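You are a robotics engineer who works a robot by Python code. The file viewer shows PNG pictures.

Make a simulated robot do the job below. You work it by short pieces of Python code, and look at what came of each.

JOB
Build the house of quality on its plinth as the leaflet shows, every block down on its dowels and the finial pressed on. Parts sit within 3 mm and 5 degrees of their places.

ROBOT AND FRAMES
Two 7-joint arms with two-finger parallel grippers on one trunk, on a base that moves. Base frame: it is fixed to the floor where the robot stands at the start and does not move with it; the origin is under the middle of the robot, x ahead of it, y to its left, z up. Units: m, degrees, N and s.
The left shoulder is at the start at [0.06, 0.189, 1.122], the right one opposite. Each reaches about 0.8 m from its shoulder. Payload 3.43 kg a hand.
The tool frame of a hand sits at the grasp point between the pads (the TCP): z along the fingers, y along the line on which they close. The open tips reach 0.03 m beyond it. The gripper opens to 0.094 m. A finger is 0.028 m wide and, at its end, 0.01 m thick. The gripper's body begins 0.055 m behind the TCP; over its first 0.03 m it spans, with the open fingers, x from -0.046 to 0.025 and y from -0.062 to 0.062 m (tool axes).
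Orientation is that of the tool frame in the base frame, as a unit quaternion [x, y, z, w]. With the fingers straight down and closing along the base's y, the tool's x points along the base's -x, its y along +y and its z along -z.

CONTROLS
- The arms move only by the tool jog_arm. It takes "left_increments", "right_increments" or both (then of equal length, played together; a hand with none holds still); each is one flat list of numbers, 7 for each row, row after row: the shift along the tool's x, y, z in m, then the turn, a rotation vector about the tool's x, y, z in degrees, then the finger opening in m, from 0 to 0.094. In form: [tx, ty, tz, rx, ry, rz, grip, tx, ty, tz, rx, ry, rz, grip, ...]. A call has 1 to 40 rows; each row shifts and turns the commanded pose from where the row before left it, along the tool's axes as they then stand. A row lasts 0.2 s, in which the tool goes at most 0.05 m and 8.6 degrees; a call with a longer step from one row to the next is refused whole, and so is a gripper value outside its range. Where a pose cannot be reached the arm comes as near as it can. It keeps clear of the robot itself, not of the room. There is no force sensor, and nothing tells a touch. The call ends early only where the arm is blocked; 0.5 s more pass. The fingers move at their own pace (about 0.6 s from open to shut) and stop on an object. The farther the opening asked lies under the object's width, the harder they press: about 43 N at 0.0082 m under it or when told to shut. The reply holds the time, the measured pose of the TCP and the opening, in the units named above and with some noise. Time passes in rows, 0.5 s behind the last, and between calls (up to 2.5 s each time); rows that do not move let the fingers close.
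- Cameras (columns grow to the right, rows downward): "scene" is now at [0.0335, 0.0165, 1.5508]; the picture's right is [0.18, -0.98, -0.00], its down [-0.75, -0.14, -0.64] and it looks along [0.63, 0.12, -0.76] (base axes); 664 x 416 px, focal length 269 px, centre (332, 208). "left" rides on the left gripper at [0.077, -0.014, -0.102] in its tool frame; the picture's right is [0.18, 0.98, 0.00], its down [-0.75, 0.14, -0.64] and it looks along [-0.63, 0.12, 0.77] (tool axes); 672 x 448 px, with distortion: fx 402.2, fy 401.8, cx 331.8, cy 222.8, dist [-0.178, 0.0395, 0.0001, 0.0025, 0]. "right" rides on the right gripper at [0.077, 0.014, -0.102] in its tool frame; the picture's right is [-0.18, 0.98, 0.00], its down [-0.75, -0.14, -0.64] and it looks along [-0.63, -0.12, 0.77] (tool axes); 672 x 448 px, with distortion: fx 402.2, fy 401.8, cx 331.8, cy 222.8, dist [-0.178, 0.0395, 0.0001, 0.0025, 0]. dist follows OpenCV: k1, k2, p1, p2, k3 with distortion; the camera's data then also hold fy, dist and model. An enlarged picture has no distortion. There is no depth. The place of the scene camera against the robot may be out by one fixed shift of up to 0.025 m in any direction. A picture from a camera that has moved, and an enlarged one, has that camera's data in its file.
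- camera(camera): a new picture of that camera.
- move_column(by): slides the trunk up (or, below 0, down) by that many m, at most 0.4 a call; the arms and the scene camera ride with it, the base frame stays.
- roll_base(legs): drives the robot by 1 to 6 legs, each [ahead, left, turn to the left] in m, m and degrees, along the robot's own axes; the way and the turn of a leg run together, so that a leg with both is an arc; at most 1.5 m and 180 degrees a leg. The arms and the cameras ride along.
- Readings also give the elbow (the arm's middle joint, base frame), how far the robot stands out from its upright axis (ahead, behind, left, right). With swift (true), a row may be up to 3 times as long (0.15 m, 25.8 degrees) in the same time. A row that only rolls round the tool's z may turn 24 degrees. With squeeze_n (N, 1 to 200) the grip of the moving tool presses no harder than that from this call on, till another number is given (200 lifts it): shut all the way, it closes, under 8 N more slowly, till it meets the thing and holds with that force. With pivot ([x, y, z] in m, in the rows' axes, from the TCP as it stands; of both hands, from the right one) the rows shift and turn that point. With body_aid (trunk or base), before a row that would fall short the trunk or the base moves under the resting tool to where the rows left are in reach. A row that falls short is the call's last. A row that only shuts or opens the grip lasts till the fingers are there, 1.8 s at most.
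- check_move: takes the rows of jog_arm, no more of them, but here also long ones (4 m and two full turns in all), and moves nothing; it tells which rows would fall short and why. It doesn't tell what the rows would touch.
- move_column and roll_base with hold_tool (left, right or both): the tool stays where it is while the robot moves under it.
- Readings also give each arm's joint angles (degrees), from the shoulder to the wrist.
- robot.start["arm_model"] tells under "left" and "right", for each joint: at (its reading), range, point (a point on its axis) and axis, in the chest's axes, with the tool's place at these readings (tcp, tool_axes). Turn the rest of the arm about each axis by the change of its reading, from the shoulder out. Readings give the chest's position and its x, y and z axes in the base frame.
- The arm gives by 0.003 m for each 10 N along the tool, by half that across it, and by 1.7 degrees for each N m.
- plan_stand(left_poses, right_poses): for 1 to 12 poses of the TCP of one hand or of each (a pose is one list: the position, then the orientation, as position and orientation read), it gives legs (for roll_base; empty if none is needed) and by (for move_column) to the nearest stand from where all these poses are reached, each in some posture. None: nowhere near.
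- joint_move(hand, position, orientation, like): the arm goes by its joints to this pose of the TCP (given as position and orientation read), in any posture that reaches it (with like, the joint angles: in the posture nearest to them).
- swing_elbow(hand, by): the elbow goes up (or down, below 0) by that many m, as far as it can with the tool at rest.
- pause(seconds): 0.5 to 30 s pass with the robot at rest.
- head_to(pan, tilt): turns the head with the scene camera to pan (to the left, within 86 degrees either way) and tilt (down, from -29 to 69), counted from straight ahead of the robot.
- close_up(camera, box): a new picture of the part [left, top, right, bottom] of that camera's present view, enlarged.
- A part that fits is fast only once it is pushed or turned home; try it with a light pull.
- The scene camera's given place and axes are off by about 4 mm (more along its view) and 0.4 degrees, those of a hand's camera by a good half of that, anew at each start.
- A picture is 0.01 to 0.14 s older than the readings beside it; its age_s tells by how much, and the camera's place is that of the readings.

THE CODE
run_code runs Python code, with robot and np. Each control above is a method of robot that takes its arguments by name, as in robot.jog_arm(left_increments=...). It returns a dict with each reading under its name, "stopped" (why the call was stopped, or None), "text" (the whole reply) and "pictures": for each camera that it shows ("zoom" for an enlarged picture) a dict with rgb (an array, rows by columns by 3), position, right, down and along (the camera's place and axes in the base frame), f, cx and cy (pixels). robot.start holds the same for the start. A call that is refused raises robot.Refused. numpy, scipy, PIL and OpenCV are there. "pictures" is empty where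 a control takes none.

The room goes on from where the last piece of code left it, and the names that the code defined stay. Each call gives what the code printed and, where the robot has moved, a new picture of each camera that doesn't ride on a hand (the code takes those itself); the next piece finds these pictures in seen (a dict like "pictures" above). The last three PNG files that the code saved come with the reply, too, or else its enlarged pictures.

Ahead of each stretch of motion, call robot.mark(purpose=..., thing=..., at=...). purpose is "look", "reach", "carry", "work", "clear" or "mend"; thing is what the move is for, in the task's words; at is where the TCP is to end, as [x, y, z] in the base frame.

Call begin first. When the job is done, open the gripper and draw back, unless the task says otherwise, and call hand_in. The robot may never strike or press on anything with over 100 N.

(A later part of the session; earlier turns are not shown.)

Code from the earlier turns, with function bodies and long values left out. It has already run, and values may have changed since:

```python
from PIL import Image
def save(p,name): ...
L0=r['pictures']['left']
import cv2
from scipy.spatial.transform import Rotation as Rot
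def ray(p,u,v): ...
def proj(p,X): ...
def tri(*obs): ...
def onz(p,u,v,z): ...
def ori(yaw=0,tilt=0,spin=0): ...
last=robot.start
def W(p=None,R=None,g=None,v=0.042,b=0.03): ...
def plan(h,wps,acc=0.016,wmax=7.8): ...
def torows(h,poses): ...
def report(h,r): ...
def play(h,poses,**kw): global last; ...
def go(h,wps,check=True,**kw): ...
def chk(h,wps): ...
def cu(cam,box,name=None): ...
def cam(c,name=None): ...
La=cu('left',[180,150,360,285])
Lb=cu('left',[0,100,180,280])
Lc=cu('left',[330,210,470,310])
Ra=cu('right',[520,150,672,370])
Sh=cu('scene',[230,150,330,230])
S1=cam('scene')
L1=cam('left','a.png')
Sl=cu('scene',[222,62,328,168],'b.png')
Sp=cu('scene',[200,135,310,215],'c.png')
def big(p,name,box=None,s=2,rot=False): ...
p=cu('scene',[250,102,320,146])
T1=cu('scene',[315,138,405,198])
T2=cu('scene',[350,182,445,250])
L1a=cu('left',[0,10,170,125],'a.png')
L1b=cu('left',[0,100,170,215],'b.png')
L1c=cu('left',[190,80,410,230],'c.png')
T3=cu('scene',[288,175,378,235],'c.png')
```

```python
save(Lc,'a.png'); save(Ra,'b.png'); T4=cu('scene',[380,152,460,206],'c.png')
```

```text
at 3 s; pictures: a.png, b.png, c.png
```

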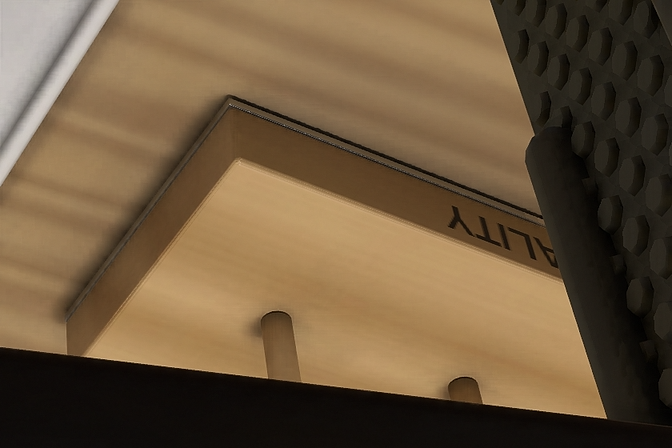

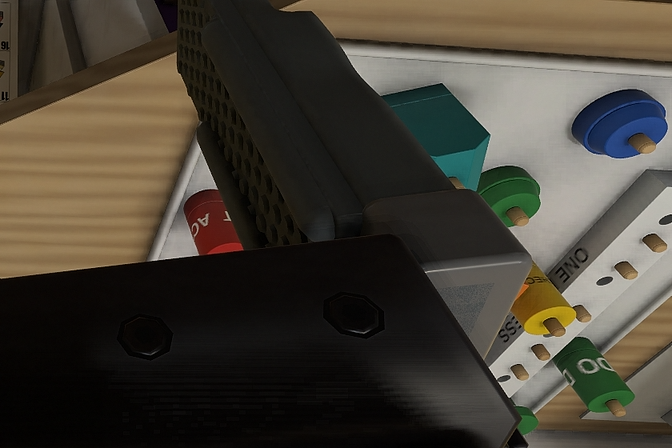

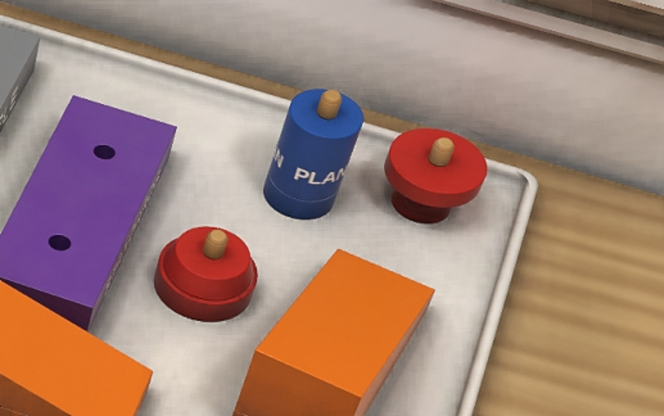

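```python
from scipy.optimize import least_squares
OBS=[]  # (pic, camname, viewid, pointname, u, v, sigma_px)
def add(p,camn,view,s,**pts):
    for k,(u,v) in pts.items(): OBS.append((p,camn,view,k,(u+0.5)/s-0.5,(v+0.5)/s-0.5,1.2))
add(T1,'scene','s1',1.8,bh1=(201,723),bh2=(303,565),bh3=(398,418),bh4=(486,283),gh1=(680,406),gh2=(757,271),ph1=(904,567),ph2=(976,420),gNL=(555,450),gFR=(872,239),gFL=(713,191),pFL=(926,329),wAb=(668,547),wAf=(608,655),ycol=(526,493),gcol=(285,159))
add(T3,'scene','s1',1,bh1=(298.5,146),bh2=(356,57.5),bNL=(230,175),bNR=(317,205),bNRb=(314,225),bcap=(205.5,195),bbase=(387.5,286),gbase=(524.5,211),ycol=(480,18),wAfb=(514,179))
add(T2,'scene','s1',1.8,tL=(385,542),tR=(562,552),tLb=(358,649),tRb=(528,660),teal=(480,429),ycap=(804,587),ybase=(662,330),wBL=(737,171),wBR=(886,236),wBLb=(699,281),wBRb=(841,345),wBFR=(992,84))
add(Sp,'scene','s1',1,d1=(213,122.5),d2=(291,152.5),d3=(373,182.5),d4=(458,215),FL=(131,186),FR=(478,324),BL=(226,102))
add(L1a,'left','l1',1,bh1=(379.5,384),bNR=(304,307),bNRb=(326,277),bcap=(394,310),bbase=(71,167),wAfb=(140,334))
add(L1b,'left','l1',1,bh1=(358.5,80.5),bh3=(389,283),gh1=(219,284.5),gh2=(243.5,359),ph2=(34.5,270),gNL=(271,260),gFL=(309,404),gFR=(199,377),pFL=(117,323),ycol=(161,232),wAb=(70,196),wAf=(33,124))
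add(L1c,'left','l1',1,d4=(83.5,248),d3=(235,298),d2=(373,345),d1=(500,388),FL=(631,306),BL=(525,405),FR=(18,73))
add(La,'left','l0',1,bh1=(293,330.5),bNR=(256,256),bNL=(378,293),bNRb=(264,226),bcap=(391,264),bbase=(122,140))
add(Lb,'left','l0',1,ycap=(47,106),teal=(240,200),ybase=(213,271),tR=(187,125),tL=(304,134),tRb=(258,71),tLb=(361,79),wBR=(85,327),wBL=(189,366),wBRb=(151,265),wBLb=(244,302),wBFR=(116,408))
add(Lc,'left','l0',1,FR=(238,158))
add(Ra,'right','r0',1,bbase=(650,148),gbase=(524,221),ycol=(560,332),gcol=(620,411),bh2=(604,281))
def corr(p,e):
    # e: shift (camera axes) and rotation (camera axes)
    A=np.stack([p['right'],p['down'],p['along']],1); U,_,Vt=np.linalg.svd(A); A=U@Vt
    q=dict(p); q['position']=np.array(p['position'])+A@e[:3]; B=A@Rot.from_rotvec(e[3:6]).as_matrix()
    q['right'],q['down'],q['along']=B[:,0],B[:,1],B[:,2]; return q
CAL={c:np.zeros(6) for c in('scene','left','right')}; VW={}; PT={}
def BA(extra=None,show=True):
    names=sorted({o[3] for o in OBS}); views=sorted({o[2] for o in OBS}); cams=['scene','left','right']
    for n in names:
        if n not in PT:
            ob=[(corr(o[0],CAL[o[1]]),o[4],o[5]) for o in OBS if o[3]==n]
            PT[n]=tri(*ob)[0] if len({o[2] for o in OBS if o[3]==n})>1 else onz(*ob[0],0.89)
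    x0=np.r_[np.concatenate([CAL[c] for c in cams]),np.concatenate([VW.get(v,np.zeros(6)) for v in views]),np.concatenate([PT[n] for n in names])]
    grp={}
    for o in OBS: grp.setdefault(id(o[0]),[]).append(o)
    sc=dict(scene=[.015]*3+[np.radians(.35)]*3,left=[.0018]*3+[np.radians(.2)]*3,right=[.0018]*3+[np.radians(.2)]*3)
    def un(x):
        return {c:x[6*i:6*i+6] for i,c in enumerate(cams)},{v:x[18+6*i:24+6*i] for i,v in enumerate(views)},{n:x[18+6*len(views)+3*i:][:3] for i,n in enumerate(names)}
    def f(x):
        C,V,P=un(x); r=[]
        for g in grp.values():
            q=corr(g[0][0],C[g[0][1]]+V[g[0][2]]); r.append(((proj(q,[P[o[3]] for o in g])-[[o[4],o[5]] for o in g])/np.array([[o[6]] for o in g])).ravel())
        for c in cams: r.append(C[c]/sc[c])
        for v in views: r.append(V[v]/np.array([.0005]*3+[np.radians(.1)]*3))
        if extra: r.append(np.array(extra(P)))
        r.append((x[18+6*len(views):]-x0[18+6*len(views):])/0.1)
        return np.concatenate(r)
    s=least_squares(f,x0,loss='soft_l1',f_scale=2,x_scale=0.001); C,V,P=un(s.x); CAL.update(C);VW.update(V);PT.update(P)
    cov=np.linalg.inv(s.jac.T@s.jac); sd=np.sqrt(np.diag(cov))
    for i,c in enumerate(cams): print(c,np.round(C[c][:3]*1000,1),np.round(np.degrees(C[c][3:]),2),'sd',np.round(sd[6*i:6*i+3]*1000,1),np.round(np.degrees(sd[6*i+3:6*i+6]),2))
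    if show:
        for v in views: print(v,np.round(V[v][:3]*1000,1),np.round(np.degrees(V[v][3:]),2))
        for n in names:
            e=[np.round(np.linalg.norm(proj(corr(o[0],C[o[1]]+V[o[2]]),P[n])[0]-[o[4],o[5]]),1) for o in OBS if o[3]==n]; print(n,P[n],[float(a) for a in e])
def ex(P):
    r=[]
    for g in(['bh1','bh2','bh3','bNL','bNR'],['gh1','gh2','ph2','gNL','gFR','gFL','pFL'],['bNRb','wAfb','tLb','tRb','wBLb','wBRb'],['d1','d2','d3','d4'],['FL','FR','BL']):
        z=np.array([P[n][2] for n in g]); r+=list((z-z.mean())/0.0005)
    r+=[(P['bh4'][2]-P['bh3'][2])/.0005,(P['ph1'][2]-P['ph2'][2])/.0005]
    return r
BA(ex)
```

```text
scene [ 8.5 15.5 -0.4] [ 0.02  0.28 -0.4 ] sd [3.2 3.  3.5] [0.2  0.2  0.18]
left [ 0.2  1.8 -0.4] [0.09 0.07 0.14] sd [1.7 1.8 1.6] [0.16 0.15 0.15]
right [-0.3 -1.4  0. ] [ 0.08  0.   -0.14] sd [1.7 1.7 1.7] [0.18 0.17 0.18]
l0 [ 0.1  0.2 -0. ] [-0.04  0.01 -0.  ]
l1 [-0.1 -0.  -0. ] [0.07 0.   0.03]
r0 [-0.  -0.1  0. ] [ 0.02  0.   -0.03]
s1 [ 0.  0. -0.] [ 0.    0.02 -0.03]
BL [0.8195 0.5579 0.83  ] [0.8, 0.8]
FL [0.7154 0.5878 0.83  ] [1.5, 0.9]
FR [0.63   0.2915 0.8301] [0.9, 1.7, 0.8]
bNL [0.6421 0.1659 0.8277] [1.2, 0.9]
bNR [0.6321 0.1183 0.8274] [2.5, 1.8, 0.8]
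bNRb [0.6323 0.1189 0.8087] [1.8, 0.6, 1.8]
bbase [0.5732 0.073  0.843 ] [0.6, 1.5, 0.7, 0.5]
bcap [0.6081 0.1695 0.8479] [1.4, 2.1, 0.8]
bh1 [0.6686 0.1346 0.828 ] [0.4, 0.9, 0.6, 0.6, 0.2]
bh2 [0.7385 0.1168 0.8277] [0.6, 0.5, 1.1]
bh3 [0.8081 0.0987 0.828 ] [0.8, 0.8]
bh4 [0.878 0.081 0.828] [0.0]
d1 [0.7552 0.5292 0.8659] [0.7, 0.5]
d2 [0.7347 0.4597 0.866 ] [0.6, 0.3]
d3 [0.7148 0.3904 0.8659] [1.0, 0.7]
d4 [0.6951 0.3211 0.8659] [0.1, 0.1]
gFL [0.934  0.0128 0.8327] [0.3, 0.4]
gFR [ 0.9204 -0.0407  0.8326] [1.5, 1.0]
gNL [0.798  0.0488 0.8326] [0.2, 0.3]
gbase [0.6328 0.0141 0.8432] [0.0, 0.1]
gcol [0.8692 0.147  0.8745] [0.5, 0.8]
gh1 [0.8255 0.0128 0.8327] [0.1, 0.0]
gh2 [ 0.8948 -0.0055  0.8328] [0.7, 0.5]
pFL [ 0.8768 -0.061   0.8327] [0.6, 0.6]
ph1 [ 0.767  -0.0605  0.8328] [0.0]
ph2 [ 0.8368 -0.0788  0.8328] [0.3, 0.3]
tL [ 0.523  -0.0509  0.8621] [1.1, 1.0]
tLb [ 0.5219 -0.0503  0.8087] [0.5, 0.4]
tR [ 0.5269 -0.0994  0.864 ] [0.0, 0.0]
tRb [ 0.5271 -0.0994  0.8086] [0.8, 0.8]
teal [ 0.548  -0.072   0.8854] [1.2, 1.0]
wAb [0.7307 0.0098 0.863 ] [0.4, 0.3]
wAf [0.6847 0.0219 0.8645] [2.8, 1.7]
wAfb [0.6831 0.0221 0.809 ] [1.2, 0.6]
wBFR [ 0.7787 -0.2414  0.824 ] [0.3, 0.3]
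wBL [ 0.6856 -0.148   0.862 ] [1.6, 1.6]
wBLb [ 0.6848 -0.1478  0.8087] [0.3, 0.3]
wBR [ 0.6653 -0.1926  0.8625] [0.1, 0.1]
wBRb [ 0.6655 -0.1927  0.8088] [0.9, 0.9]
ybase [ 0.6302 -0.1295  0.8444] [0.4, 0.4]
ycap [ 0.5377 -0.1691  0.8502] [0.5, 0.4]
ycol [0.7308 0.0516 0.8753] [1.5, 0.5, 1.4, 0.3]
at 3 s; pictures: none, as the robot has not moved
```

```python
def C(p,c): return corr(p,CAL[c])
S1c=C(S1,'scene')
for n,(u,v,z) in dict(tl=(197,186,.805),tfr=(396,270,.805),tmid=(490,258,.805),tfar=(640,235,.805),trayFL=(292,211,.817),trayFR=(420,265,.817),trayBR=(446,175,.817),trayBL=(342,144,.817)).items():
    print(n,onz(S1c,u,v,z))
Slc=C(Sl,'scene')
a=onz(Slc,133,302,.805); b=onz(Slc,455,408,.805); print('leaflet foot',a,b)
# top corners: assume the same lateral coordinate as the foot
u=(a-b)/np.linalg.norm(a-b)
for foot,(uu,vv) in((a,(153,17)),(b,(512,102))):
    o,d=ray(Slc,uu,vv); t=((foot-o)@u)/(d@u); print('top',o+t*d)
def ortho(p,z,x0,x1,y0,y1,res):
    xs=np.arange(x1,x0,-res); ys=np.arange(y1,y0,-res); X,Y=np.meshgrid(xs,ys,indexing='ij')
    uv=proj(p,np.stack([X.ravel(),Y.ravel(),np.full(X.size,z)],-1)).reshape(*X.shape,2).astype(np.float32)
    return cv2.remap(np.asarray(p['rgb']).astype(np.uint8),uv[...,0],uv[...,1],cv2.INTER_LINEAR)
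Z=cu('scene',[160,90,500,303]); im=ortho(C(Z,'scene'),.807,0.3,1.2,-0.5,0.8,0.0012)
for x in np.arange(0.3,1.21,.1): r=int((1.2-x)/.0012); cv2.line(im,(0,r),(2000,r),(0,255,255),1); cv2.putText(im,f'{x:.1f}',(0,r-2),0,.4,(255,255,255))
for y in np.arange(-0.5,.81,.1): r=int((.8-y)/.0012); cv2.line(im,(r,0),(r,2000),(0,255,255),1); cv2.putText(im,f'{y:.1f}',(r+2,12),0,.4,(255,255,255))
Image.fromarray(im).save('a.png')
p=cu('scene',[170,200,520,416],'b.png')
```

```text
tl [0.6444 0.6407 0.805 ]
tfr [ 0.4316 -0.1186  0.805 ]
tmid [ 0.5279 -0.405   0.805 ]
tfar [ 0.7138 -0.9156  0.805 ]
trayFL [0.5845 0.2469 0.817 ]
trayFR [ 0.4551 -0.1867  0.817 ]
trayBR [ 0.8772 -0.2973  0.817 ]
trayBL [0.995  0.1371 0.817 ]
leaflet foot [0.9443 0.6694 0.805 ] [0.8367 0.2596 0.805 ]
top [1.0884 0.6315 1.0655]
top [0.9778 0.2225 1.0671]
at 3 s; pictures: a.png, b.png
```

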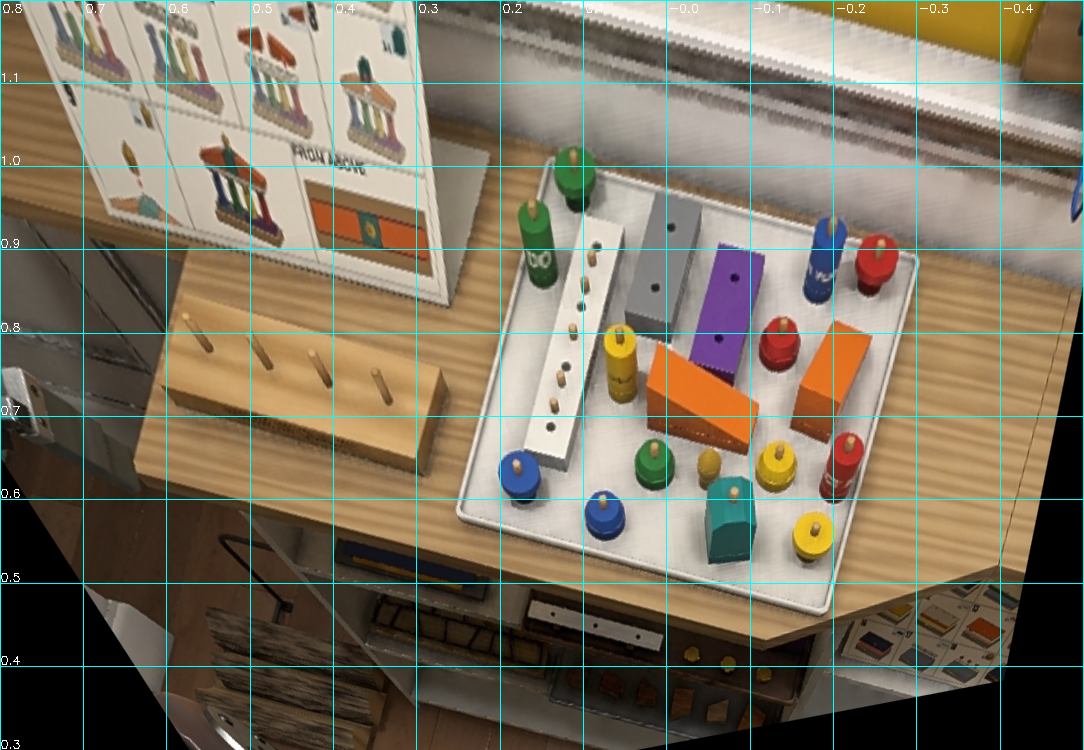

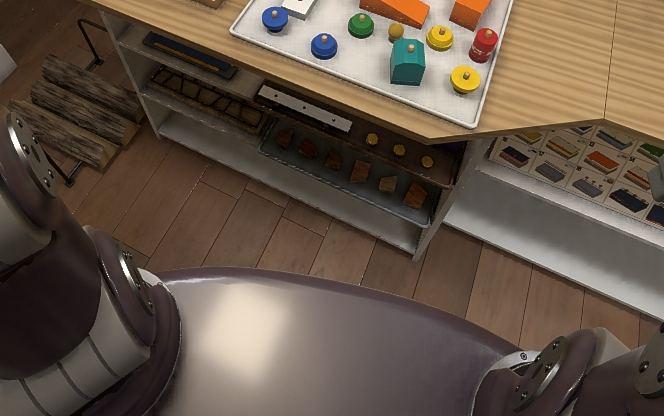

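```python
O=np.array([0.4316,-0.1186]); ew=np.array([0.963,-0.269]); eu=np.array([0.269,0.963])
def wu(X): return np.round([(X[:2]-O)@ew,(X[:2]-O)@eu],3)
pc=C(p,'scene')
for uv in[(417,261),(160,139),(75,186)]: X=onz(pc,*uv,0.0); print(X,wu(X))
# camera in the tool frame, from the readings
def camtool(pic,r,h):
    Rm=Rot.from_quat(r[h+'_orientation']); 
    return Rm.inv().apply(pic['position']-np.array(r[h+'_position'])),Rm.inv().apply(np.stack([pic['right'],pic['down'],pic['along']]))
print(camtool(L0,robot.start,'left')); print(camtool(L1,last,'left'))
def intool(pic):
    # same picture, with the camera given in the tool frame (zoom keeps the axes)
    q=dict(pic); q['position']=CT_p; q['right'],q['down'],q['along']=CT_A; return q
CT_p=np.array([0.077,-0.014,-0.102]); al=-CT_p/np.linalg.norm(CT_p); print(al)
CT_A=camtool(L1,last,'left')[1]
Lt=C(intool(L1),'left')
ims=[]
for sy in(-1,1):
    xs=np.arange(-0.03,0.03,0.0001); zs=np.arange(-0.04,0.04,0.0001); X,Zz=np.meshgrid(xs,zs)
    uv=proj(Lt,np.stack([X.ravel(),np.full(X.size,sy*0.047),Zz.ravel()],-1)).reshape(*X.shape,2).astype(np.float32)
    im=cv2.remap(np.asarray(L1['rgb']).astype(np.uint8),uv[...,0],uv[...,1],cv2.INTER_CUBIC); im=(255*(im/255.)**0.5).astype(np.uint8)
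    for k in range(0,800,100): cv2.line(im,(0,k),(600,k),(0,255,255),1); cv2.line(im,(k,0),(k,800),(0,255,255),1)
    ims.append(im)
Image.fromarray(np.hstack(ims)).save('a.png')
big(Sh,'b.png',s=1.5)
```

```text
[ 0.4893 -0.2354  0.    ] [ 0.087 -0.097]
[0.7122 0.6161 0.    ] [0.073 0.783]
[0.5122 0.8154 0.    ] [-0.174  0.921]
(array([ 0.0783, -0.0145, -0.1008]), array([[ 0.1853,  0.9826, -0.0003],
       [-0.7534,  0.1418, -0.6421],
       [-0.631 ,  0.1192,  0.7666]]))
(array([ 0.0762, -0.0131, -0.1019]), array([[ 0.1818,  0.9834,  0.002 ],
       [-0.7551,  0.1409, -0.6403],
       [-0.6299,  0.1149,  0.7681]]))
[-0.5989  0.1089  0.7934]
at 3 s; pictures: a.png, b.png
```

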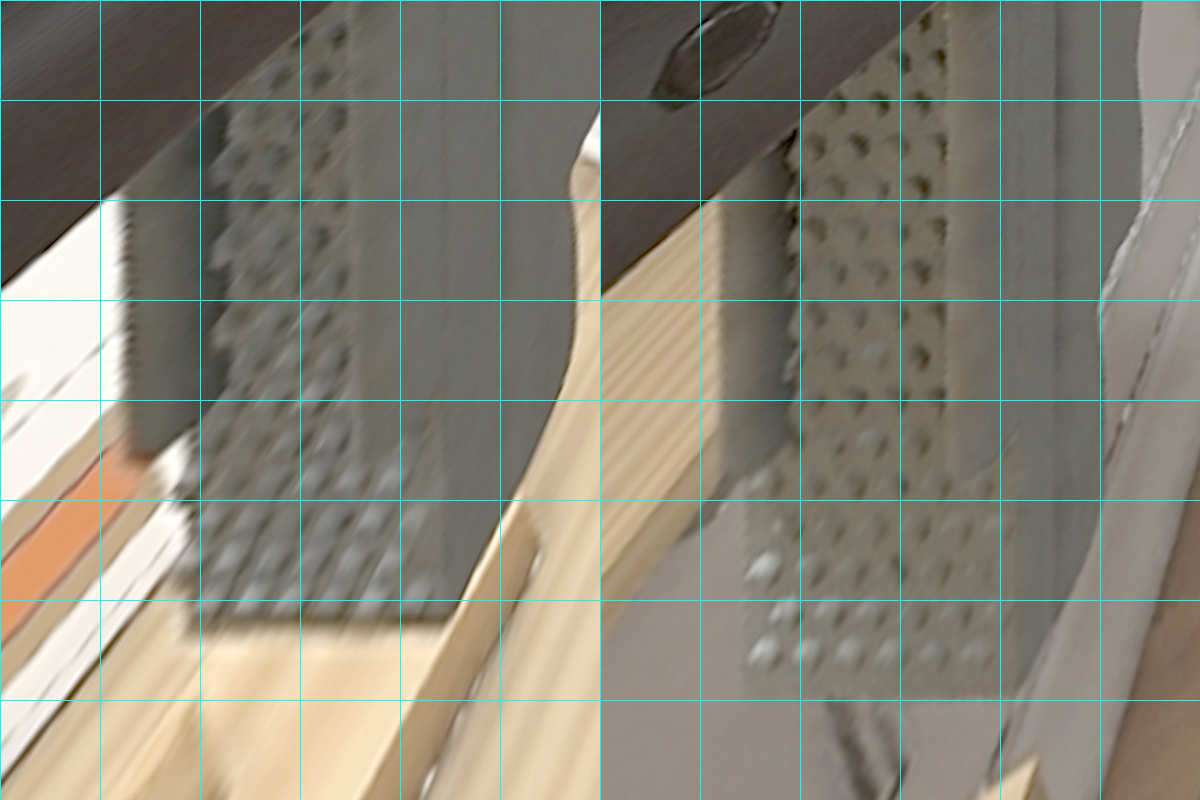

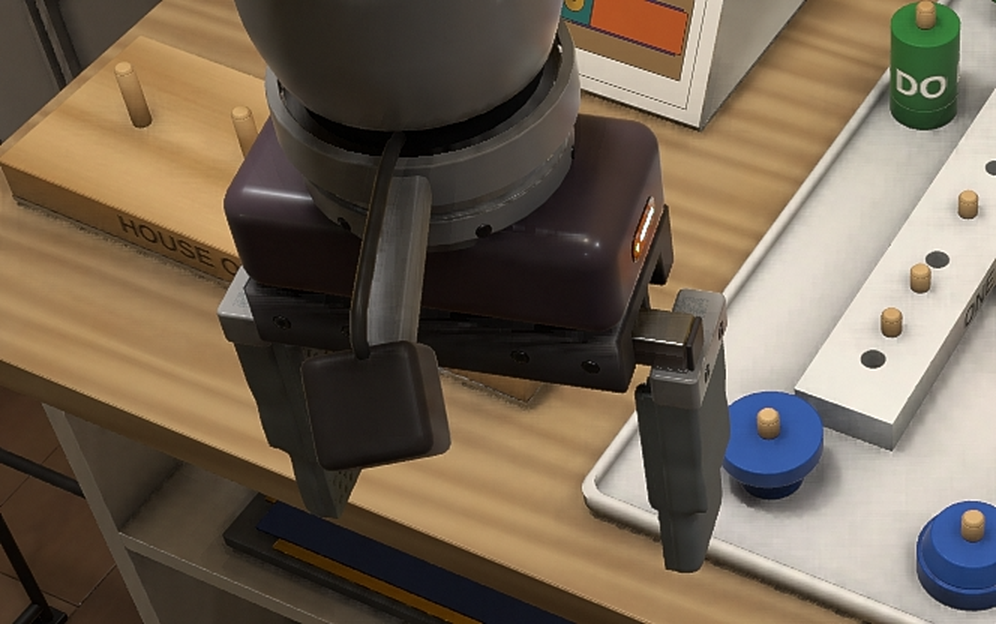

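```python
open('/workdir/fit.py','w').write('''
import numpy as np, cv2
from scipy.spatial.transform import Rotation as Rot
from scipy.ndimage import map_coordinates, gaussian_filter
# A model is a list of convex solids in its own frame.
# ('f',x,y,z0,r0,z1,r1,flags) frustum; flags: b bottom rim, t top rim, s sides
# ('p',poly_xz,halfwidth) prism along y ; ('h',x,y,z,r) hole rim
def curves(model,c,n=40):
    P=[];T=[]
    for s in model:
        if s[0] in 'fh':
            if s[0]=='h': _,x,y,z0,r0=s; rims=[(z0,r0)]; fl=''
            else:
                _,x,y,z0,r0,z1,r1,fl=s; rims=([(z0,r0)] if 'b' in fl else [])+([(z1,r1)] if 't' in fl else [])
            for k,(z,r) in enumerate(rims):
                m=n if (s[0]=='f' and s[4]>0.0075) else 16
                a=(np.arange(m)+.5)*2*np.pi/m
                P.append(np.stack([x+r*np.cos(a),y+r*np.sin(a),np.full(m,z)],-1)); T.append(np.stack([-np.sin(a),np.cos(a),0*a],-1))
            if 's' in fl:
                d=np.hypot(c[0]-x,c[1]-y); ph=np.arctan2(c[1]-y,c[0]-x); rc=r0+(r1-r0)*(c[2]-z0)/(z1-z0)
                da=np.arccos(np.clip(rc/d,-.999,.999)); t=np.linspace(.15,.85,6)
                for a in(ph+da,ph-da):
                    A=np.array([x+r0*np.cos(a),y+r0*np.sin(a),z0]);B=np.array([x+r1*np.cos(a),y+r1*np.sin(a),z1])
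                    P.append(A+t[:,None]*(B-A)); T.append(np.tile((B-A)/np.linalg.norm(B-A),(len(t),1)))
        else:
            _,po,hw=s[:3]; po=np.array(po); E=[]
            for i in range(len(po)):
                a,b=po[i],po[(i+1)%len(po)]
                E.append(([a[0],-hw,a[1]],[a[0],hw,a[1]],10))
                for y in(-hw,hw): E.append(([a[0],y,a[1]],[b[0],y,b[1]],s[3][i] if len(s)>3 else 12))
            for A,B,m in E:
                A=np.array(A);B=np.array(B); t=(np.arange(m)+.7)/(m+.4)
                P.append(A+t[:,None]*(B-A)); T.append(np.tile((B-A)/np.linalg.norm(B-A),(m,1)))
    return np.concatenate(P),np.concatenate(T)
def inside(model,X,e=0.00015):
    m=np.zeros(X.shape[:-1],bool)
    for s in model:
        if s[0]=='f':
            _,x,y,z0,r0,z1,r1,fl=s; z=X[...,2]
            m|=(z>z0+e)&(z<z1-e)&(np.hypot(X[...,0]-x,X[...,1]-y)<r0+(r1-r0)*(z-z0)/(z1-z0)-e)
        elif s[0]=='p':
            po=np.array(s[1]); k=np.abs(X[...,1])<s[2]-e
            for i in range(len(po)):
                a,b=po[i],po[(i+1)%len(po)]; d=(b-a)/np.linalg.norm(b-a)
                k&=(d[0]*(X[...,2]-a[1])-d[1]*(X[...,0]-a[0]))>e
            m|=k
    return m
TS=np.r_[np.arange(0.0005,0.02,0.0007),np.arange(0.02,0.2,0.0015)]
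def visible(X,c,bodies):
    D=c-X; L=np.linalg.norm(D,axis=1,keepdims=True); S=X[:,None]+(D/L)[:,None]*np.minimum(TS[None,:,None],L[:,None])
    v=np.ones(len(X),bool)
    for model,p,R in bodies: v&=~inside(model,(S-p)@R).any(1)
    return v
def search(img,uv,nrm,rng):
    s=np.arange(-rng-1,rng+1.01,0.5); tg=np.stack([-nrm[:,1],nrm[:,0]],-1); acc=0
    for o in(-2,-1,0,1,2):
        Q=uv[:,None]+s[None,:,None]*nrm[:,None]+o*tg[:,None]
        acc=acc+np.stack([map_coordinates(img[...,k],[Q[...,1],Q[...,0]],order=1,mode='nearest') for k in range(3)],-1)/5
    g=np.linalg.norm(acc[:,4:]-acc[:,:-4],axis=-1); s=s[2:-2]
    pk=np.zeros_like(g,bool); pk[:,1:-1]=(g[:,1:-1]>=g[:,:-2])&(g[:,1:-1]>=g[:,2:])
    sc=np.where(pk,np.minimum(g,40)+0.1*g,0)*np.exp(-0.5*(s/(0.6*rng))**2); i=np.clip(sc.argmax(1),1,len(s)-2); a=np.arange(len(uv))
    g0,g1,g2=g[a,i-1],g[a,i],g[a,i+1]; off=s[i]+0.5*np.clip(0.5*(g0-g2)/np.minimum(g0-2*g1+g2,-1e-6),-1,1)
    return off,np.where(sc.max(1)>0,g1,0)
def prep(pic): return gaussian_filter(255*(np.asarray(pic['rgb'],float)/255)**0.75,(0.7,0.7,0))
''')
import sys; sys.path.insert(0,'/workdir'); import fit as F
D=dict(dr=.0048,dl=.012,dc=.0015, bR=.0245,bh=.011,bR1=.022,bR2=.018,bH=.023, cR=.018,cH=.054, kR=.025,kH=.029,kh=.009,kr=.016,kh1=.01,
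       fL=.0715,fW=.0275,fH=.024,hr=.0055, mL=.144,mW=.0245,mH=.019,m1=.047,m2=.087, wL=.128,wW=.0245,wH=.054,wh=.015, tL=.0245,tW=.0245,tH=.065,th=.054,tt=.009,
       pL=.154,pW=.054,pH=.02,pd=.036,pitch=.072)
def dowel(d,x,z,l=None):
    l=l or d['dl']; return [('f',x,0,z,d['dr'],z+l-d['dc'],d['dr'],'bs'),('f',x,0,z+l-d['dc'],d['dr'],z+l,d['dr']-d['dc'],'')]
def rect(L,H): return [(-L,0),(L,0),(L,H),(-L,H)]
def M(kind,d=None):
    d=d or D; q=d['pitch']
    if kind=='base': return [('f',0,0,0,d['bR'],d['bh'],d['bR'],'bts'),('f',0,0,d['bh'],d['bR1'],d['bH'],d['bR2'],'t')]+dowel(d,0,d['bH'])
    if kind=='col': return [('f',0,0,0,d['cR'],d['cH'],d['cR'],'bts')]+dowel(d,0,d['cH'])
    if kind=='cap': return [('f',0,0,0,d['kr'],d['kh1'],d['kr'],'b'),('f',0,0,d['kH']-d['kh'],d['kR'],d['kH'],d['kR'],'bts')]+dowel(d,0,d['kH'])
    if kind=='found': return [('p',rect(d['fL'],d['fH']),d['fW'],[24,5,24,5])]+[('h',x,0,d['fH'],d['hr']) for x in(-q/2,q/2)]
    if kind=='beam': return [('p',rect(d['mL'],d['mH']),d['mW'],[40,5,40,5])]+[('h',x*q,0,d['mH'],d['hr']) for x in(-1.5,-.5,.5,1.5)]+sum([dowel(d,x,d['mH']) for x in(-d['m2'],-d['m1'],0,d['m1'],d['m2'])],[])
    if kind=='wedge': return [('p',[(0,0),(d['wL'],0),(d['wL'],d['wh']),(0,d['wH'])],d['wW'],[24,4,24,10])]
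    if kind=='key': return [('p',[(-d['tL'],0),(d['tL'],0),(d['tL'],d['th']),(d['tt'],d['tH']),(-d['tt'],d['tH']),(-d['tL'],d['th'])],d['tW'],[10,10,5,5,5,10])]+dowel(d,0,d['tH'])
    if kind=='plinth': return [('p',[(-d['pL'],-d['pH']),(d['pL'],-d['pH']),(d['pL'],0),(-d['pL'],0)],d['pW'],[1,4,30,4])]+sum([dowel(d,x*q,0,d['pd']) for x in(-1.5,-.5,.5,1.5)],[])
ZT=.809
OB={n:dict(k=k,x=np.array([x,y,z,0,0,np.radians(a)])) for n,k,x,y,z,a in[
 ('gray','found',.860,.0036,ZT,-14.8),('purple','found',.802,-.0697,ZT,-14.7),('beam','beam',.7733,.1078,ZT,-14.4),
 ('bbase','base',.5732,.073,ZT,0),('gbase','base',.6328,.0141,ZT,0),('ybase','base',.6302,-.1295,ZT,0),
 ('gcol','col',.8692,.147,ZT,0),('ycol','col',.7308,.0516,ZT,0),('bcap','cap',.6081,.1695,ZT,0),('ycap','cap',.5377,-.1691,ZT,0),
 ('wA','wedge',.707,.016,ZT,-104.6),('wB','wedge',.6753,-.1703,ZT,-24),('key','key',.5485,-.0725,ZT,-84.5),('plinth','plinth',.725,.425,.830,73.9)]}
for n,k,pic,uv,z in[('rbase','base',T4,(216,237),.8435),('bcol','col',T4,(331,95),.875),('rcap','cap',T4,(443,145),.85),('gcap','cap',T1,(450/1.8,76/1.8),.85),('rcol','col',T2,(930/1.8,346/1.8),.875)]:
    X=onz(C(pic,'scene'),*uv,z); OB[n]=dict(k=k,x=np.array([X[0],X[1],ZT,0,0,0])); print(n,X)
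def RM(x): return Rot.from_rotvec([x[3],x[4],0]).as_matrix()@Rot.from_rotvec([0,0,x[5]]).as_matrix()
def world(o,x,c,d=None):
    R=RM(x); P,T=F.curves(M(o['k'],d),(c-x[:3])@R); return P@R.T+x[:3],T@R.T
def bodies(names): return [(M(OB[n]['k']),OB[n]['x'][:3],RM(OB[n]['x'])) for n in names]
def overlay(q,names,name,s=1.8,extra=[]):
    im=cv2.resize(np.asarray(q['rgb']).astype(np.uint8),None,fx=s,fy=s,interpolation=cv2.INTER_CUBIC); B=bodies(names)+extra
    for n in names:
        P,T=world(OB[n],OB[n]['x'],q['position']); k=((P-q['position'])@q['along']>0.02); P=P[k]
        if not len(P): continue
        uv=proj(q,P); k=(uv[:,0]>0)&(uv[:,0]<im.shape[1]/s)&(uv[:,1]>0)&(uv[:,1]<im.shape[0]/s)
        if not k.any(): continue
        for u,v in uv[k][F.visible(P[k],q['position'],B)]: cv2.circle(im,(int(round(((u+.5)*s-.5)*8)),int(round(((v+.5)*s-.5)*8))),10,(255,0,255),-1,cv2.LINE_AA,3)
    Image.fromarray(im).save(name)
overlay(C(T1,'scene'),list(OB),'a.png'); overlay(C(T2,'scene'),list(OB),'b.png'); overlay(C(L1a,'left'),list(OB),'c.png')
```

```text
rbase [ 0.7734 -0.1331  0.8435]
bcol [ 0.8504 -0.181   0.875 ]
rcap [ 0.8538 -0.2418  0.85  ]
gcap [0.9551 0.1056 0.85  ]
rcol [ 0.6121 -0.1999  0.875 ]
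at 3 s; pictures: a.png, b.png, c.png
```

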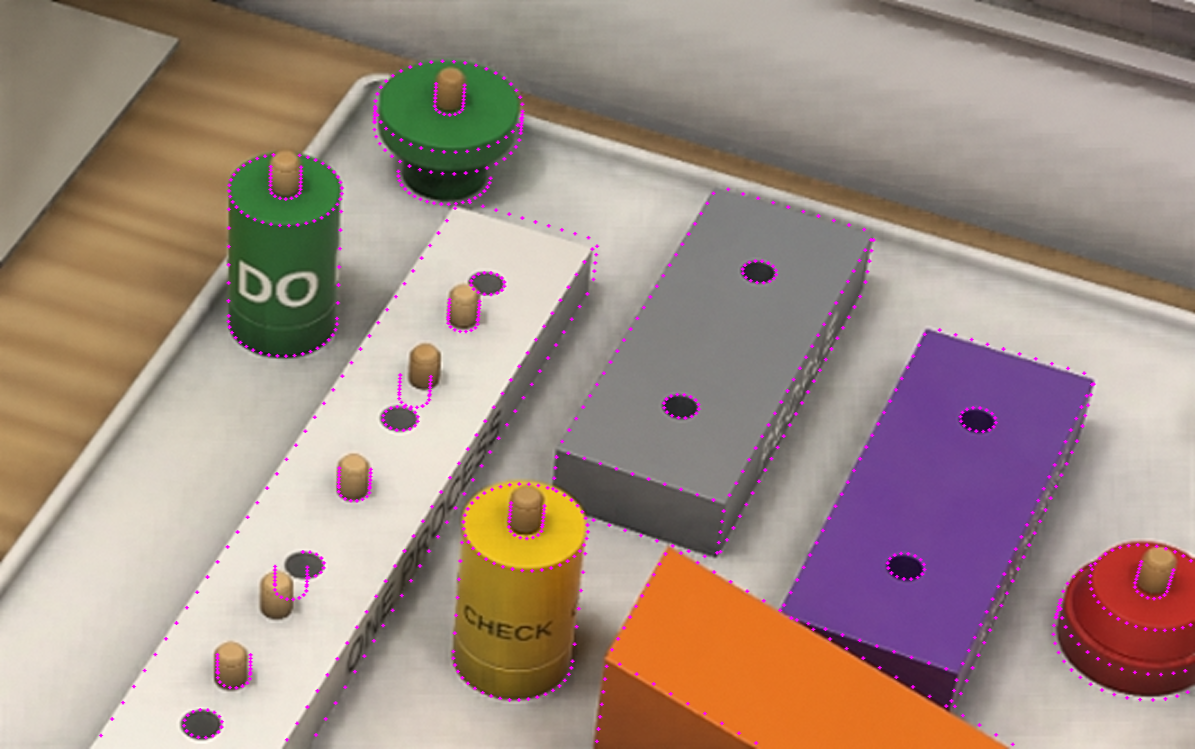

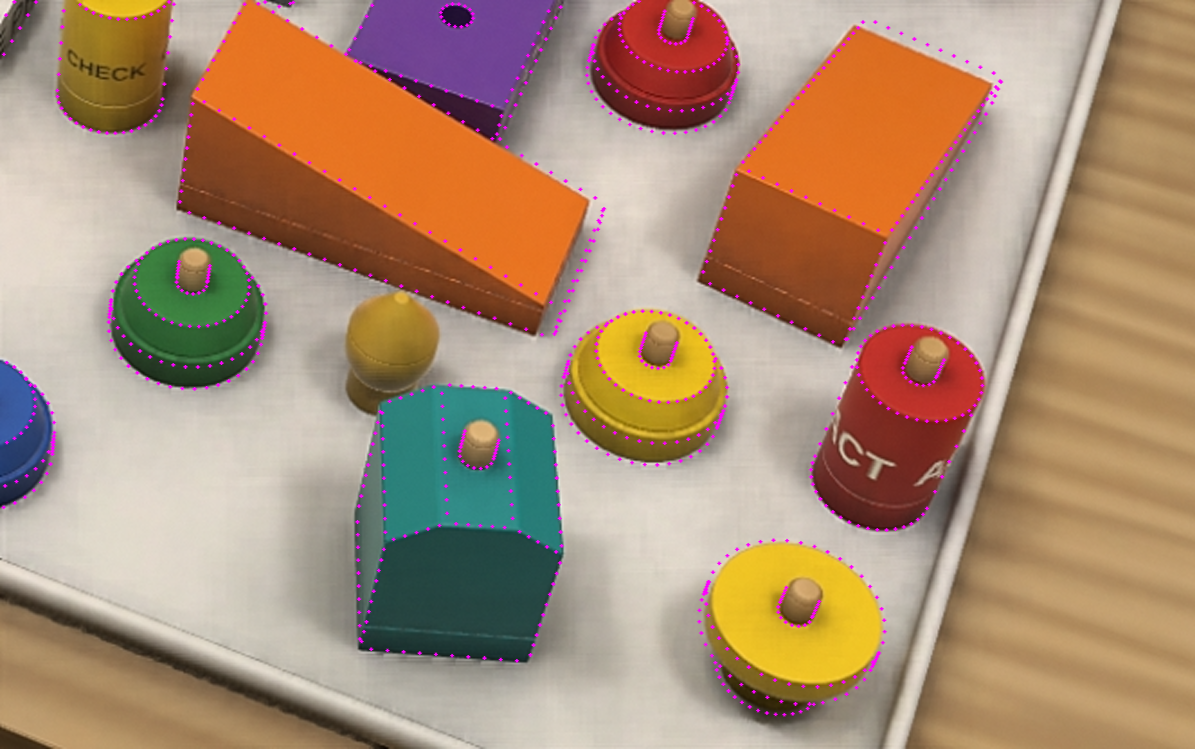

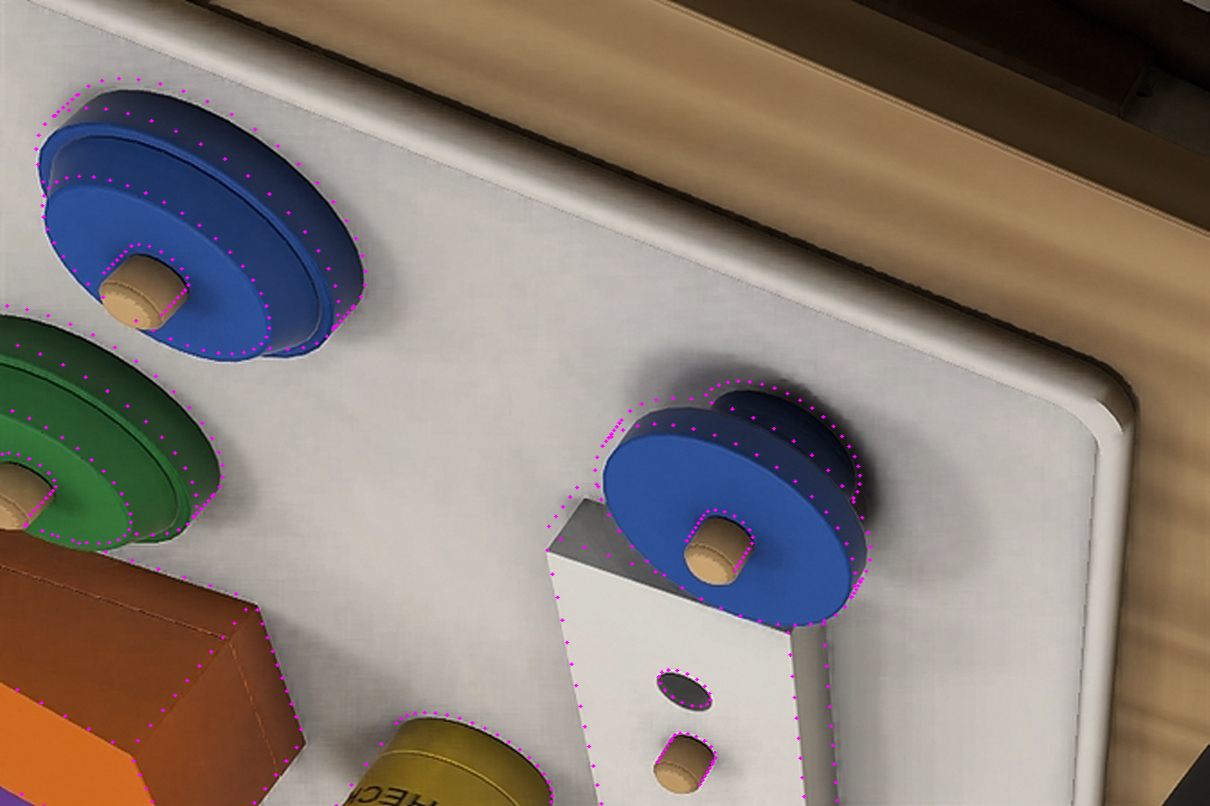

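```python
D.update(m1=.058,wL=.122,bR=.024,kR=.024,kr=.0145,tt=.0105,mW=.024,wW=.024,tL=.024,tW=.024,fW=.027,mL=.143,cR=.0175)
DK=dict(base=['bR','bh','bR2','bH','dr'],col=['cR','cH','dr'],cap=['kR','kH','kh','kr','dr'],found=['fL','fW','fH','hr','pitch'],beam=['mL','mW','mH','m1','m2','hr','dr','pitch'],
        wedge=['wL','wW','wH','wh'],key=['tL','tW','tH','th','tt','dr'],plinth=['pL','pW','pitch','dr'])
CT_A=np.array([[0.1830,0.9831,0.0],[-0.7540,0.1404,-0.6417],[-0.6308,0.1174,0.7670]]); U,_,Vt=np.linalg.svd(CT_A); CT_A=U@Vt
def toolof(q):
    A=np.stack([q['right'],q['down'],q['along']]); U,_,Vt=np.linalg.svd(A); A=U@Vt; R=A.T@CT_A
    return np.array(q['position'])-R@CT_p,R
def gripbodies(p,R,w):
    B=[([('p',[(-.046,-.09),(.026,-.09),(.026,-.051),(-.046,-.051)],.062)],p,R)]
    for s in(-1,1):
        B.append(([('p',[(-.0155,-.055),(.0155,-.055),(.0155,.0305),(-.0155,.0305)],.0075)],p+R@np.array([0,s*(w/2+.005),0]),R))
        B.append(([('p',[(-.0165,-.055),(.0165,-.055),(.0165,.010),(-.0165,.010)],.012)],p+R@np.array([0,s*(w/2+.008),0]),R))
    return B
PICS=[]
def reg(pic,camn,view,names,w=.094,occ=None):
    e=dict(pic=pic,img=F.prep(pic),cam=camn,view=view,names=list(names),w=w,occ=list(occ or names)); VW.setdefault(view,np.zeros(6)); PICS.append(e); return e
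def camof(e): return corr(e['pic'],CAL[e['cam']]+VW[e['view']])
def assoc(e,rng):
    q=camof(e); B=bodies(e['occ']); H,Wd=e['img'].shape[:2]; out=[]
    if e['cam']=='left': B=B+gripbodies(*toolof(e['pic']),e['w'])
    for n in e['names']:
        o=OB[n]; P,T=world(o,o['x'],q['position'])
        if ((P-q['position'])@q['along']).min()<0.02: k=(P-q['position'])@q['along']>0.05
        else: k=np.ones(len(P),bool)
        uv=proj(q,P); k&=(uv[:,0]>4)&(uv[:,0]<Wd-5)&(uv[:,1]>4)&(uv[:,1]<H-5)
        if 'dist' in q: k&=np.hypot((P-q['position'])@q['right'],(P-q['position'])@q['down'])<1.4*((P-q['position'])@q['along'])
        i=np.where(k)[0]
        if len(i)<4: continue
        i=i[F.visible(P[i],q['position'],B)]
        if len(i)<4: continue
        t=proj(q,P[i]+1e-4*T[i])-uv[i]; t/=np.linalg.norm(t,axis=1,keepdims=True)+1e-12; nr=np.stack([-t[:,1],t[:,0]],-1)
        pxmm=q['f']/np.median((P[i]-q['position'])@q['along'])/1000
        off,g=F.search(e['img'],uv[i],nr,max(2.5,round(rng*pxmm))); k=g>5
        if k.sum()>=4: out.append(dict(e=e,n=n,i=i[k],uv=(uv[i]+off[:,None]*nr)[k],nr=nr[k],w=np.minimum(1,g[k]/20),pxmm=pxmm))
    return out
SC=dict(scene=[.015]*3+[np.radians(.35)]*3,left=[.0018]*3+[np.radians(.2)]*3,right=[.0018]*3+[np.radians(.2)]*3)
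SV=np.array([.0006]*3+[np.radians(.12)]*3)
def solve(es,objs,views=(),cams=(),dims=(),rngs=(2.5,1.5,1,.7,.7),prior={},shared={},verbose=True,sig=1.0):
    # objs: name -> free indices ; prior: name -> (mean, sigma) ; shared: label -> names that share one z
    idx={}
    for c in cams:
        for j in range(6): idx['c',c,j]=len(idx)
    for v in views:
        for j in range(6): idx['v',v,j]=len(idx)
    for k in dims: idx['d',k]=len(idx)
    for n,fr in objs.items():
        for j in fr: idx['o',n,j]=len(idx)
    zs={n:l for l,ns in shared.items() for n in ns}
    for l in shared: idx['z',l]=len(idx)
    N=len(idx)
    for it,rng in enumerate(rngs):
        A=sum([assoc(e,rng) for e in es],[])
        for sub in range(2):
            H=np.eye(N)*1e2; b=np.zeros(N); st={}
            for a in A:
                e=a['e'];o=OB[a['n']]; ce=CAL[e['cam']]+VW[e['view']]; q=corr(e['pic'],ce); P=world(o,o['x'],q['position'])[0][a['i']]
                res=lambda q,P:((proj(q,P)-a['uv'])*a['nr']).sum(1)
                r=res(q,P); J=np.zeros((len(r),N)); h=1e-5
                if e['cam'] in cams or e['view'] in views:
                    for j in range(6):
                        d=(res(corr(e['pic'],ce+h*np.eye(6)[j]),P)-r)/h
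                        for key in(('c',e['cam'],j),('v',e['view'],j)):
                            if key in idx: J[:,idx[key]]=d
                Pl=(P-o['x'][:3])@RM(o['x'])
                for j in range(6):
                    key=('z',zs[a['n']]) if j==2 and a['n'] in zs else ('o',a['n'],j)
                    if key in idx:
                        x=o['x']+h*np.eye(6)[j]; J[:,idx[key]]=(res(q,Pl@RM(x).T+x[:3])-r)/h
                for k in DK[o['k']]:
                    if k in dims: J[:,idx['d',k]]=(res(q,world(o,o['x'],q['position'],{**D,k:D[k]+h})[0][a['i']])-r)/h
                s=max(0.5,0.12*a['pxmm']); c=max(s*1.2,rng*a['pxmm']*0.35); w=a['w']/(1+(r/c)**2)**2/(s*sig*2)**2
                H+=J.T@(w[:,None]*J); b+=J.T@(w*r); st.setdefault(a['n'],[]).append(np.abs(r)/a['pxmm'])
            def pr(key,val,s):
                if key in idx: H[idx[key],idx[key]]+=1/s**2; b[idx[key]]+=val/s**2
            for j in range(6):
                for c in cams: pr(('c',c,j),CAL[c][j],SC[c][j])
                for v in views: pr(('v',v,j),VW[v][j],SV[j])
                for n,(m,s) in prior.items(): pr(('o',n,j),OB[n]['x'][j]-m[j],s[j])
            dx=-np.linalg.solve(H,b)
            for key,i in idx.items():
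                if key[0]=='c': CAL[key[1]]=CAL[key[1]].copy(); CAL[key[1]][key[2]]+=dx[i]
                elif key[0]=='v': VW[key[1]]=VW[key[1]].copy(); VW[key[1]][key[2]]+=dx[i]
                elif key[0]=='d': D[key[1]]+=dx[i]
                elif key[0]=='o': OB[key[1]]['x'][key[2]]+=dx[i]
                else:
                    for n in shared[key[1]]: OB[n]['x'][2]+=dx[i]
    sd=np.sqrt(np.diag(np.linalg.inv(H)))
    if verbose:
        for c in cams: print(c,np.round(CAL[c][:3]*1000,1),np.round(np.degrees(CAL[c][3:]),2),'sd',np.round([sd[idx['c',c,j]]*(1000 if j<3 else 57.3) for j in range(6)],2))
        for v in views: print(v,np.round(VW[v][:3]*1000,1),np.round(np.degrees(VW[v][3:]),2))
        if dims: print({k:round(float(D[k])*1000,2) for k in dims})
        for n in objs:
            r=np.concatenate(st.get(n,[np.array([9.])])); print(f'{n:7s}',OB[n]['x'][:3],np.round(np.degrees(OB[n]['x'][3:]),2),'n',len(r),'med mm',round(float(np.median(r)),2),'sd',np.round([sd[idx['o',n,j]]*(1000 if j<3 else 57.3) for j in objs[n]],2))
    return A
ALL=list(OB); TRAY=[n for n in ALL if n!='plinth']
for pic in(T1,T2,T3,T4,Sp): reg(pic,'scene','s1',ALL)
for pic in(La,Lb,Lc): reg(pic,'left','l0',ALL)
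for pic in(L1a,L1b,L1c): reg(pic,'left','l1',ALL)
def free(n): return [0,1] if OB[n]['k'] in('base','col','cap') else [0,1,5]
alld=sorted(set(sum(DK.values(),[])))
import time; t0=time.time()
A=solve(PICS,{**{n:free(n) for n in TRAY},'plinth':[0,1,2,5]},views=['s1','l0','l1'],cams=['scene','left'],dims=alld,shared={'tray':TRAY},rngs=(2.5,2,1.5,1,.7,.7))
print(time.time()-t0)
overlay(camof(PICS[1]),ALL,'a.png'); overlay(camof(PICS[8]),ALL,'b.png'); overlay(camof(PICS[10]),ALL,'c.png')
```

```text
scene [ 9.3 12.3 -4.2] [-0.33  0.35 -0.27] sd [2.24 1.91 2.44 0.12 0.14 0.15]
left [ 0.3  0.2 -1.1] [ 0.2  -0.01  0.25] sd [1.77 1.58 1.59 0.08 0.12 0.11]
s1 [ 0.  0. -0.] [-0.04  0.04 -0.03]
l0 [ 0.   0.4 -0.1] [ 0.06 -0.02  0.02]
l1 [ 0.  -0.4 -0.1] [0.01 0.02 0.07]
{'bH': 23.7, 'bR': 23.97, 'bR2': 18.12, 'bh': 12.7, 'cH': 55.77, 'cR': 18.0, 'dr': 4.92, 'fH': 23.68, 'fL': 71.04, 'fW': 27.97, 'hr': 5.6, 'kH': 29.87, 'kR': 23.97, 'kh': 9.62, 'kr': 14.88, 'm1': 56.04, 'm2': 88.09, 'mH': 19.71, 'mL': 140.31, 'mW': 24.94, 'pL': 154.9, 'pW': 54.52, 'pitch': 72.14, 'tH': 65.86, 'tL': 24.99, 'tW': 24.86, 'th': 56.09, 'tt': 11.02, 'wH': 54.48, 'wL': 124.24, 'wW': 25.0, 'wh': 15.49}
gray    [ 0.8604 -0.0001  0.8042] [  0.     0.   -14.95] n 327 med mm 0.15 sd [2.74 2.57 0.15]
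purple  [ 0.8019 -0.0739  0.8042] [  0.     0.   -14.96] n 385 med mm 0.14 sd [2.63 2.61 0.15]
beam    [0.7729 0.105  0.8042] [  0.     0.   -14.65] n 965 med mm 0.08 sd [2.43 2.31 0.14]
bbase   [0.5728 0.0703 0.8042] [0. 0. 0.] n 504 med mm 0.08 sd [1.99 2.13]
gbase   [0.6327 0.0108 0.8042] [0. 0. 0.] n 410 med mm 0.1 sd [2.15 2.27]
ybase   [ 0.6304 -0.1342  0.8042] [0. 0. 0.] n 230 med mm 0.07 sd [2.28 2.54]
gcol    [0.8684 0.1437 0.8042] [0. 0. 0.] n 97 med mm 0.15 sd [2.7  2.41]
ycol    [0.731  0.0486 0.8042] [0. 0. 0.] n 388 med mm 0.1 sd [2.35 2.33]
bcap    [0.6076 0.1678 0.8042] [0. 0. 0.] n 446 med mm 0.07 sd [2.01 2.06]
ycap    [ 0.5371 -0.1741  0.8042] [0. 0. 0.] n 224 med mm 0.07 sd [2.17 2.55]
wA      [0.7072 0.013  0.8042] [   0.      0.   -105.12] n 367 med mm 0.08 sd [2.32 2.35 0.17]
wB      [ 0.674  -0.1745  0.8042] [  0.     0.   -23.49] n 310 med mm 0.07 sd [2.42 2.68 0.15]
key     [ 0.5476 -0.076   0.8042] [  0.     0.   -84.24] n 311 med mm 0.1 sd [2.07 2.35 0.2 ]
rbase   [ 0.7744 -0.1384  0.8042] [0. 0. 0.] n 331 med mm 0.12 sd [2.61 2.71]
bcol    [ 0.8499 -0.1864  0.8042] [0. 0. 0.] n 92 med mm 0.07 sd [2.86 2.91]
rcap    [ 0.8556 -0.2482  0.8042] [0. 0. 0.] n 114 med mm 0.06 sd [2.94 3.05]
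gcap    [0.9558 0.1018 0.8042] [0. 0. 0.] n 115 med mm 0.1 sd [2.98 2.59]
rcol    [ 0.6114 -0.2052  0.8042] [0. 0. 0.] n 167 med mm 0.08 sd [2.33 2.69]
plinth  [0.7242 0.4239 0.8278] [ 0.    0.   73.89] n 440 med mm 0.19 sd [2.33 2.18 2.04 0.15]
29.812037706375122
at 3 s; pictures: a.png, b.png, c.png
```

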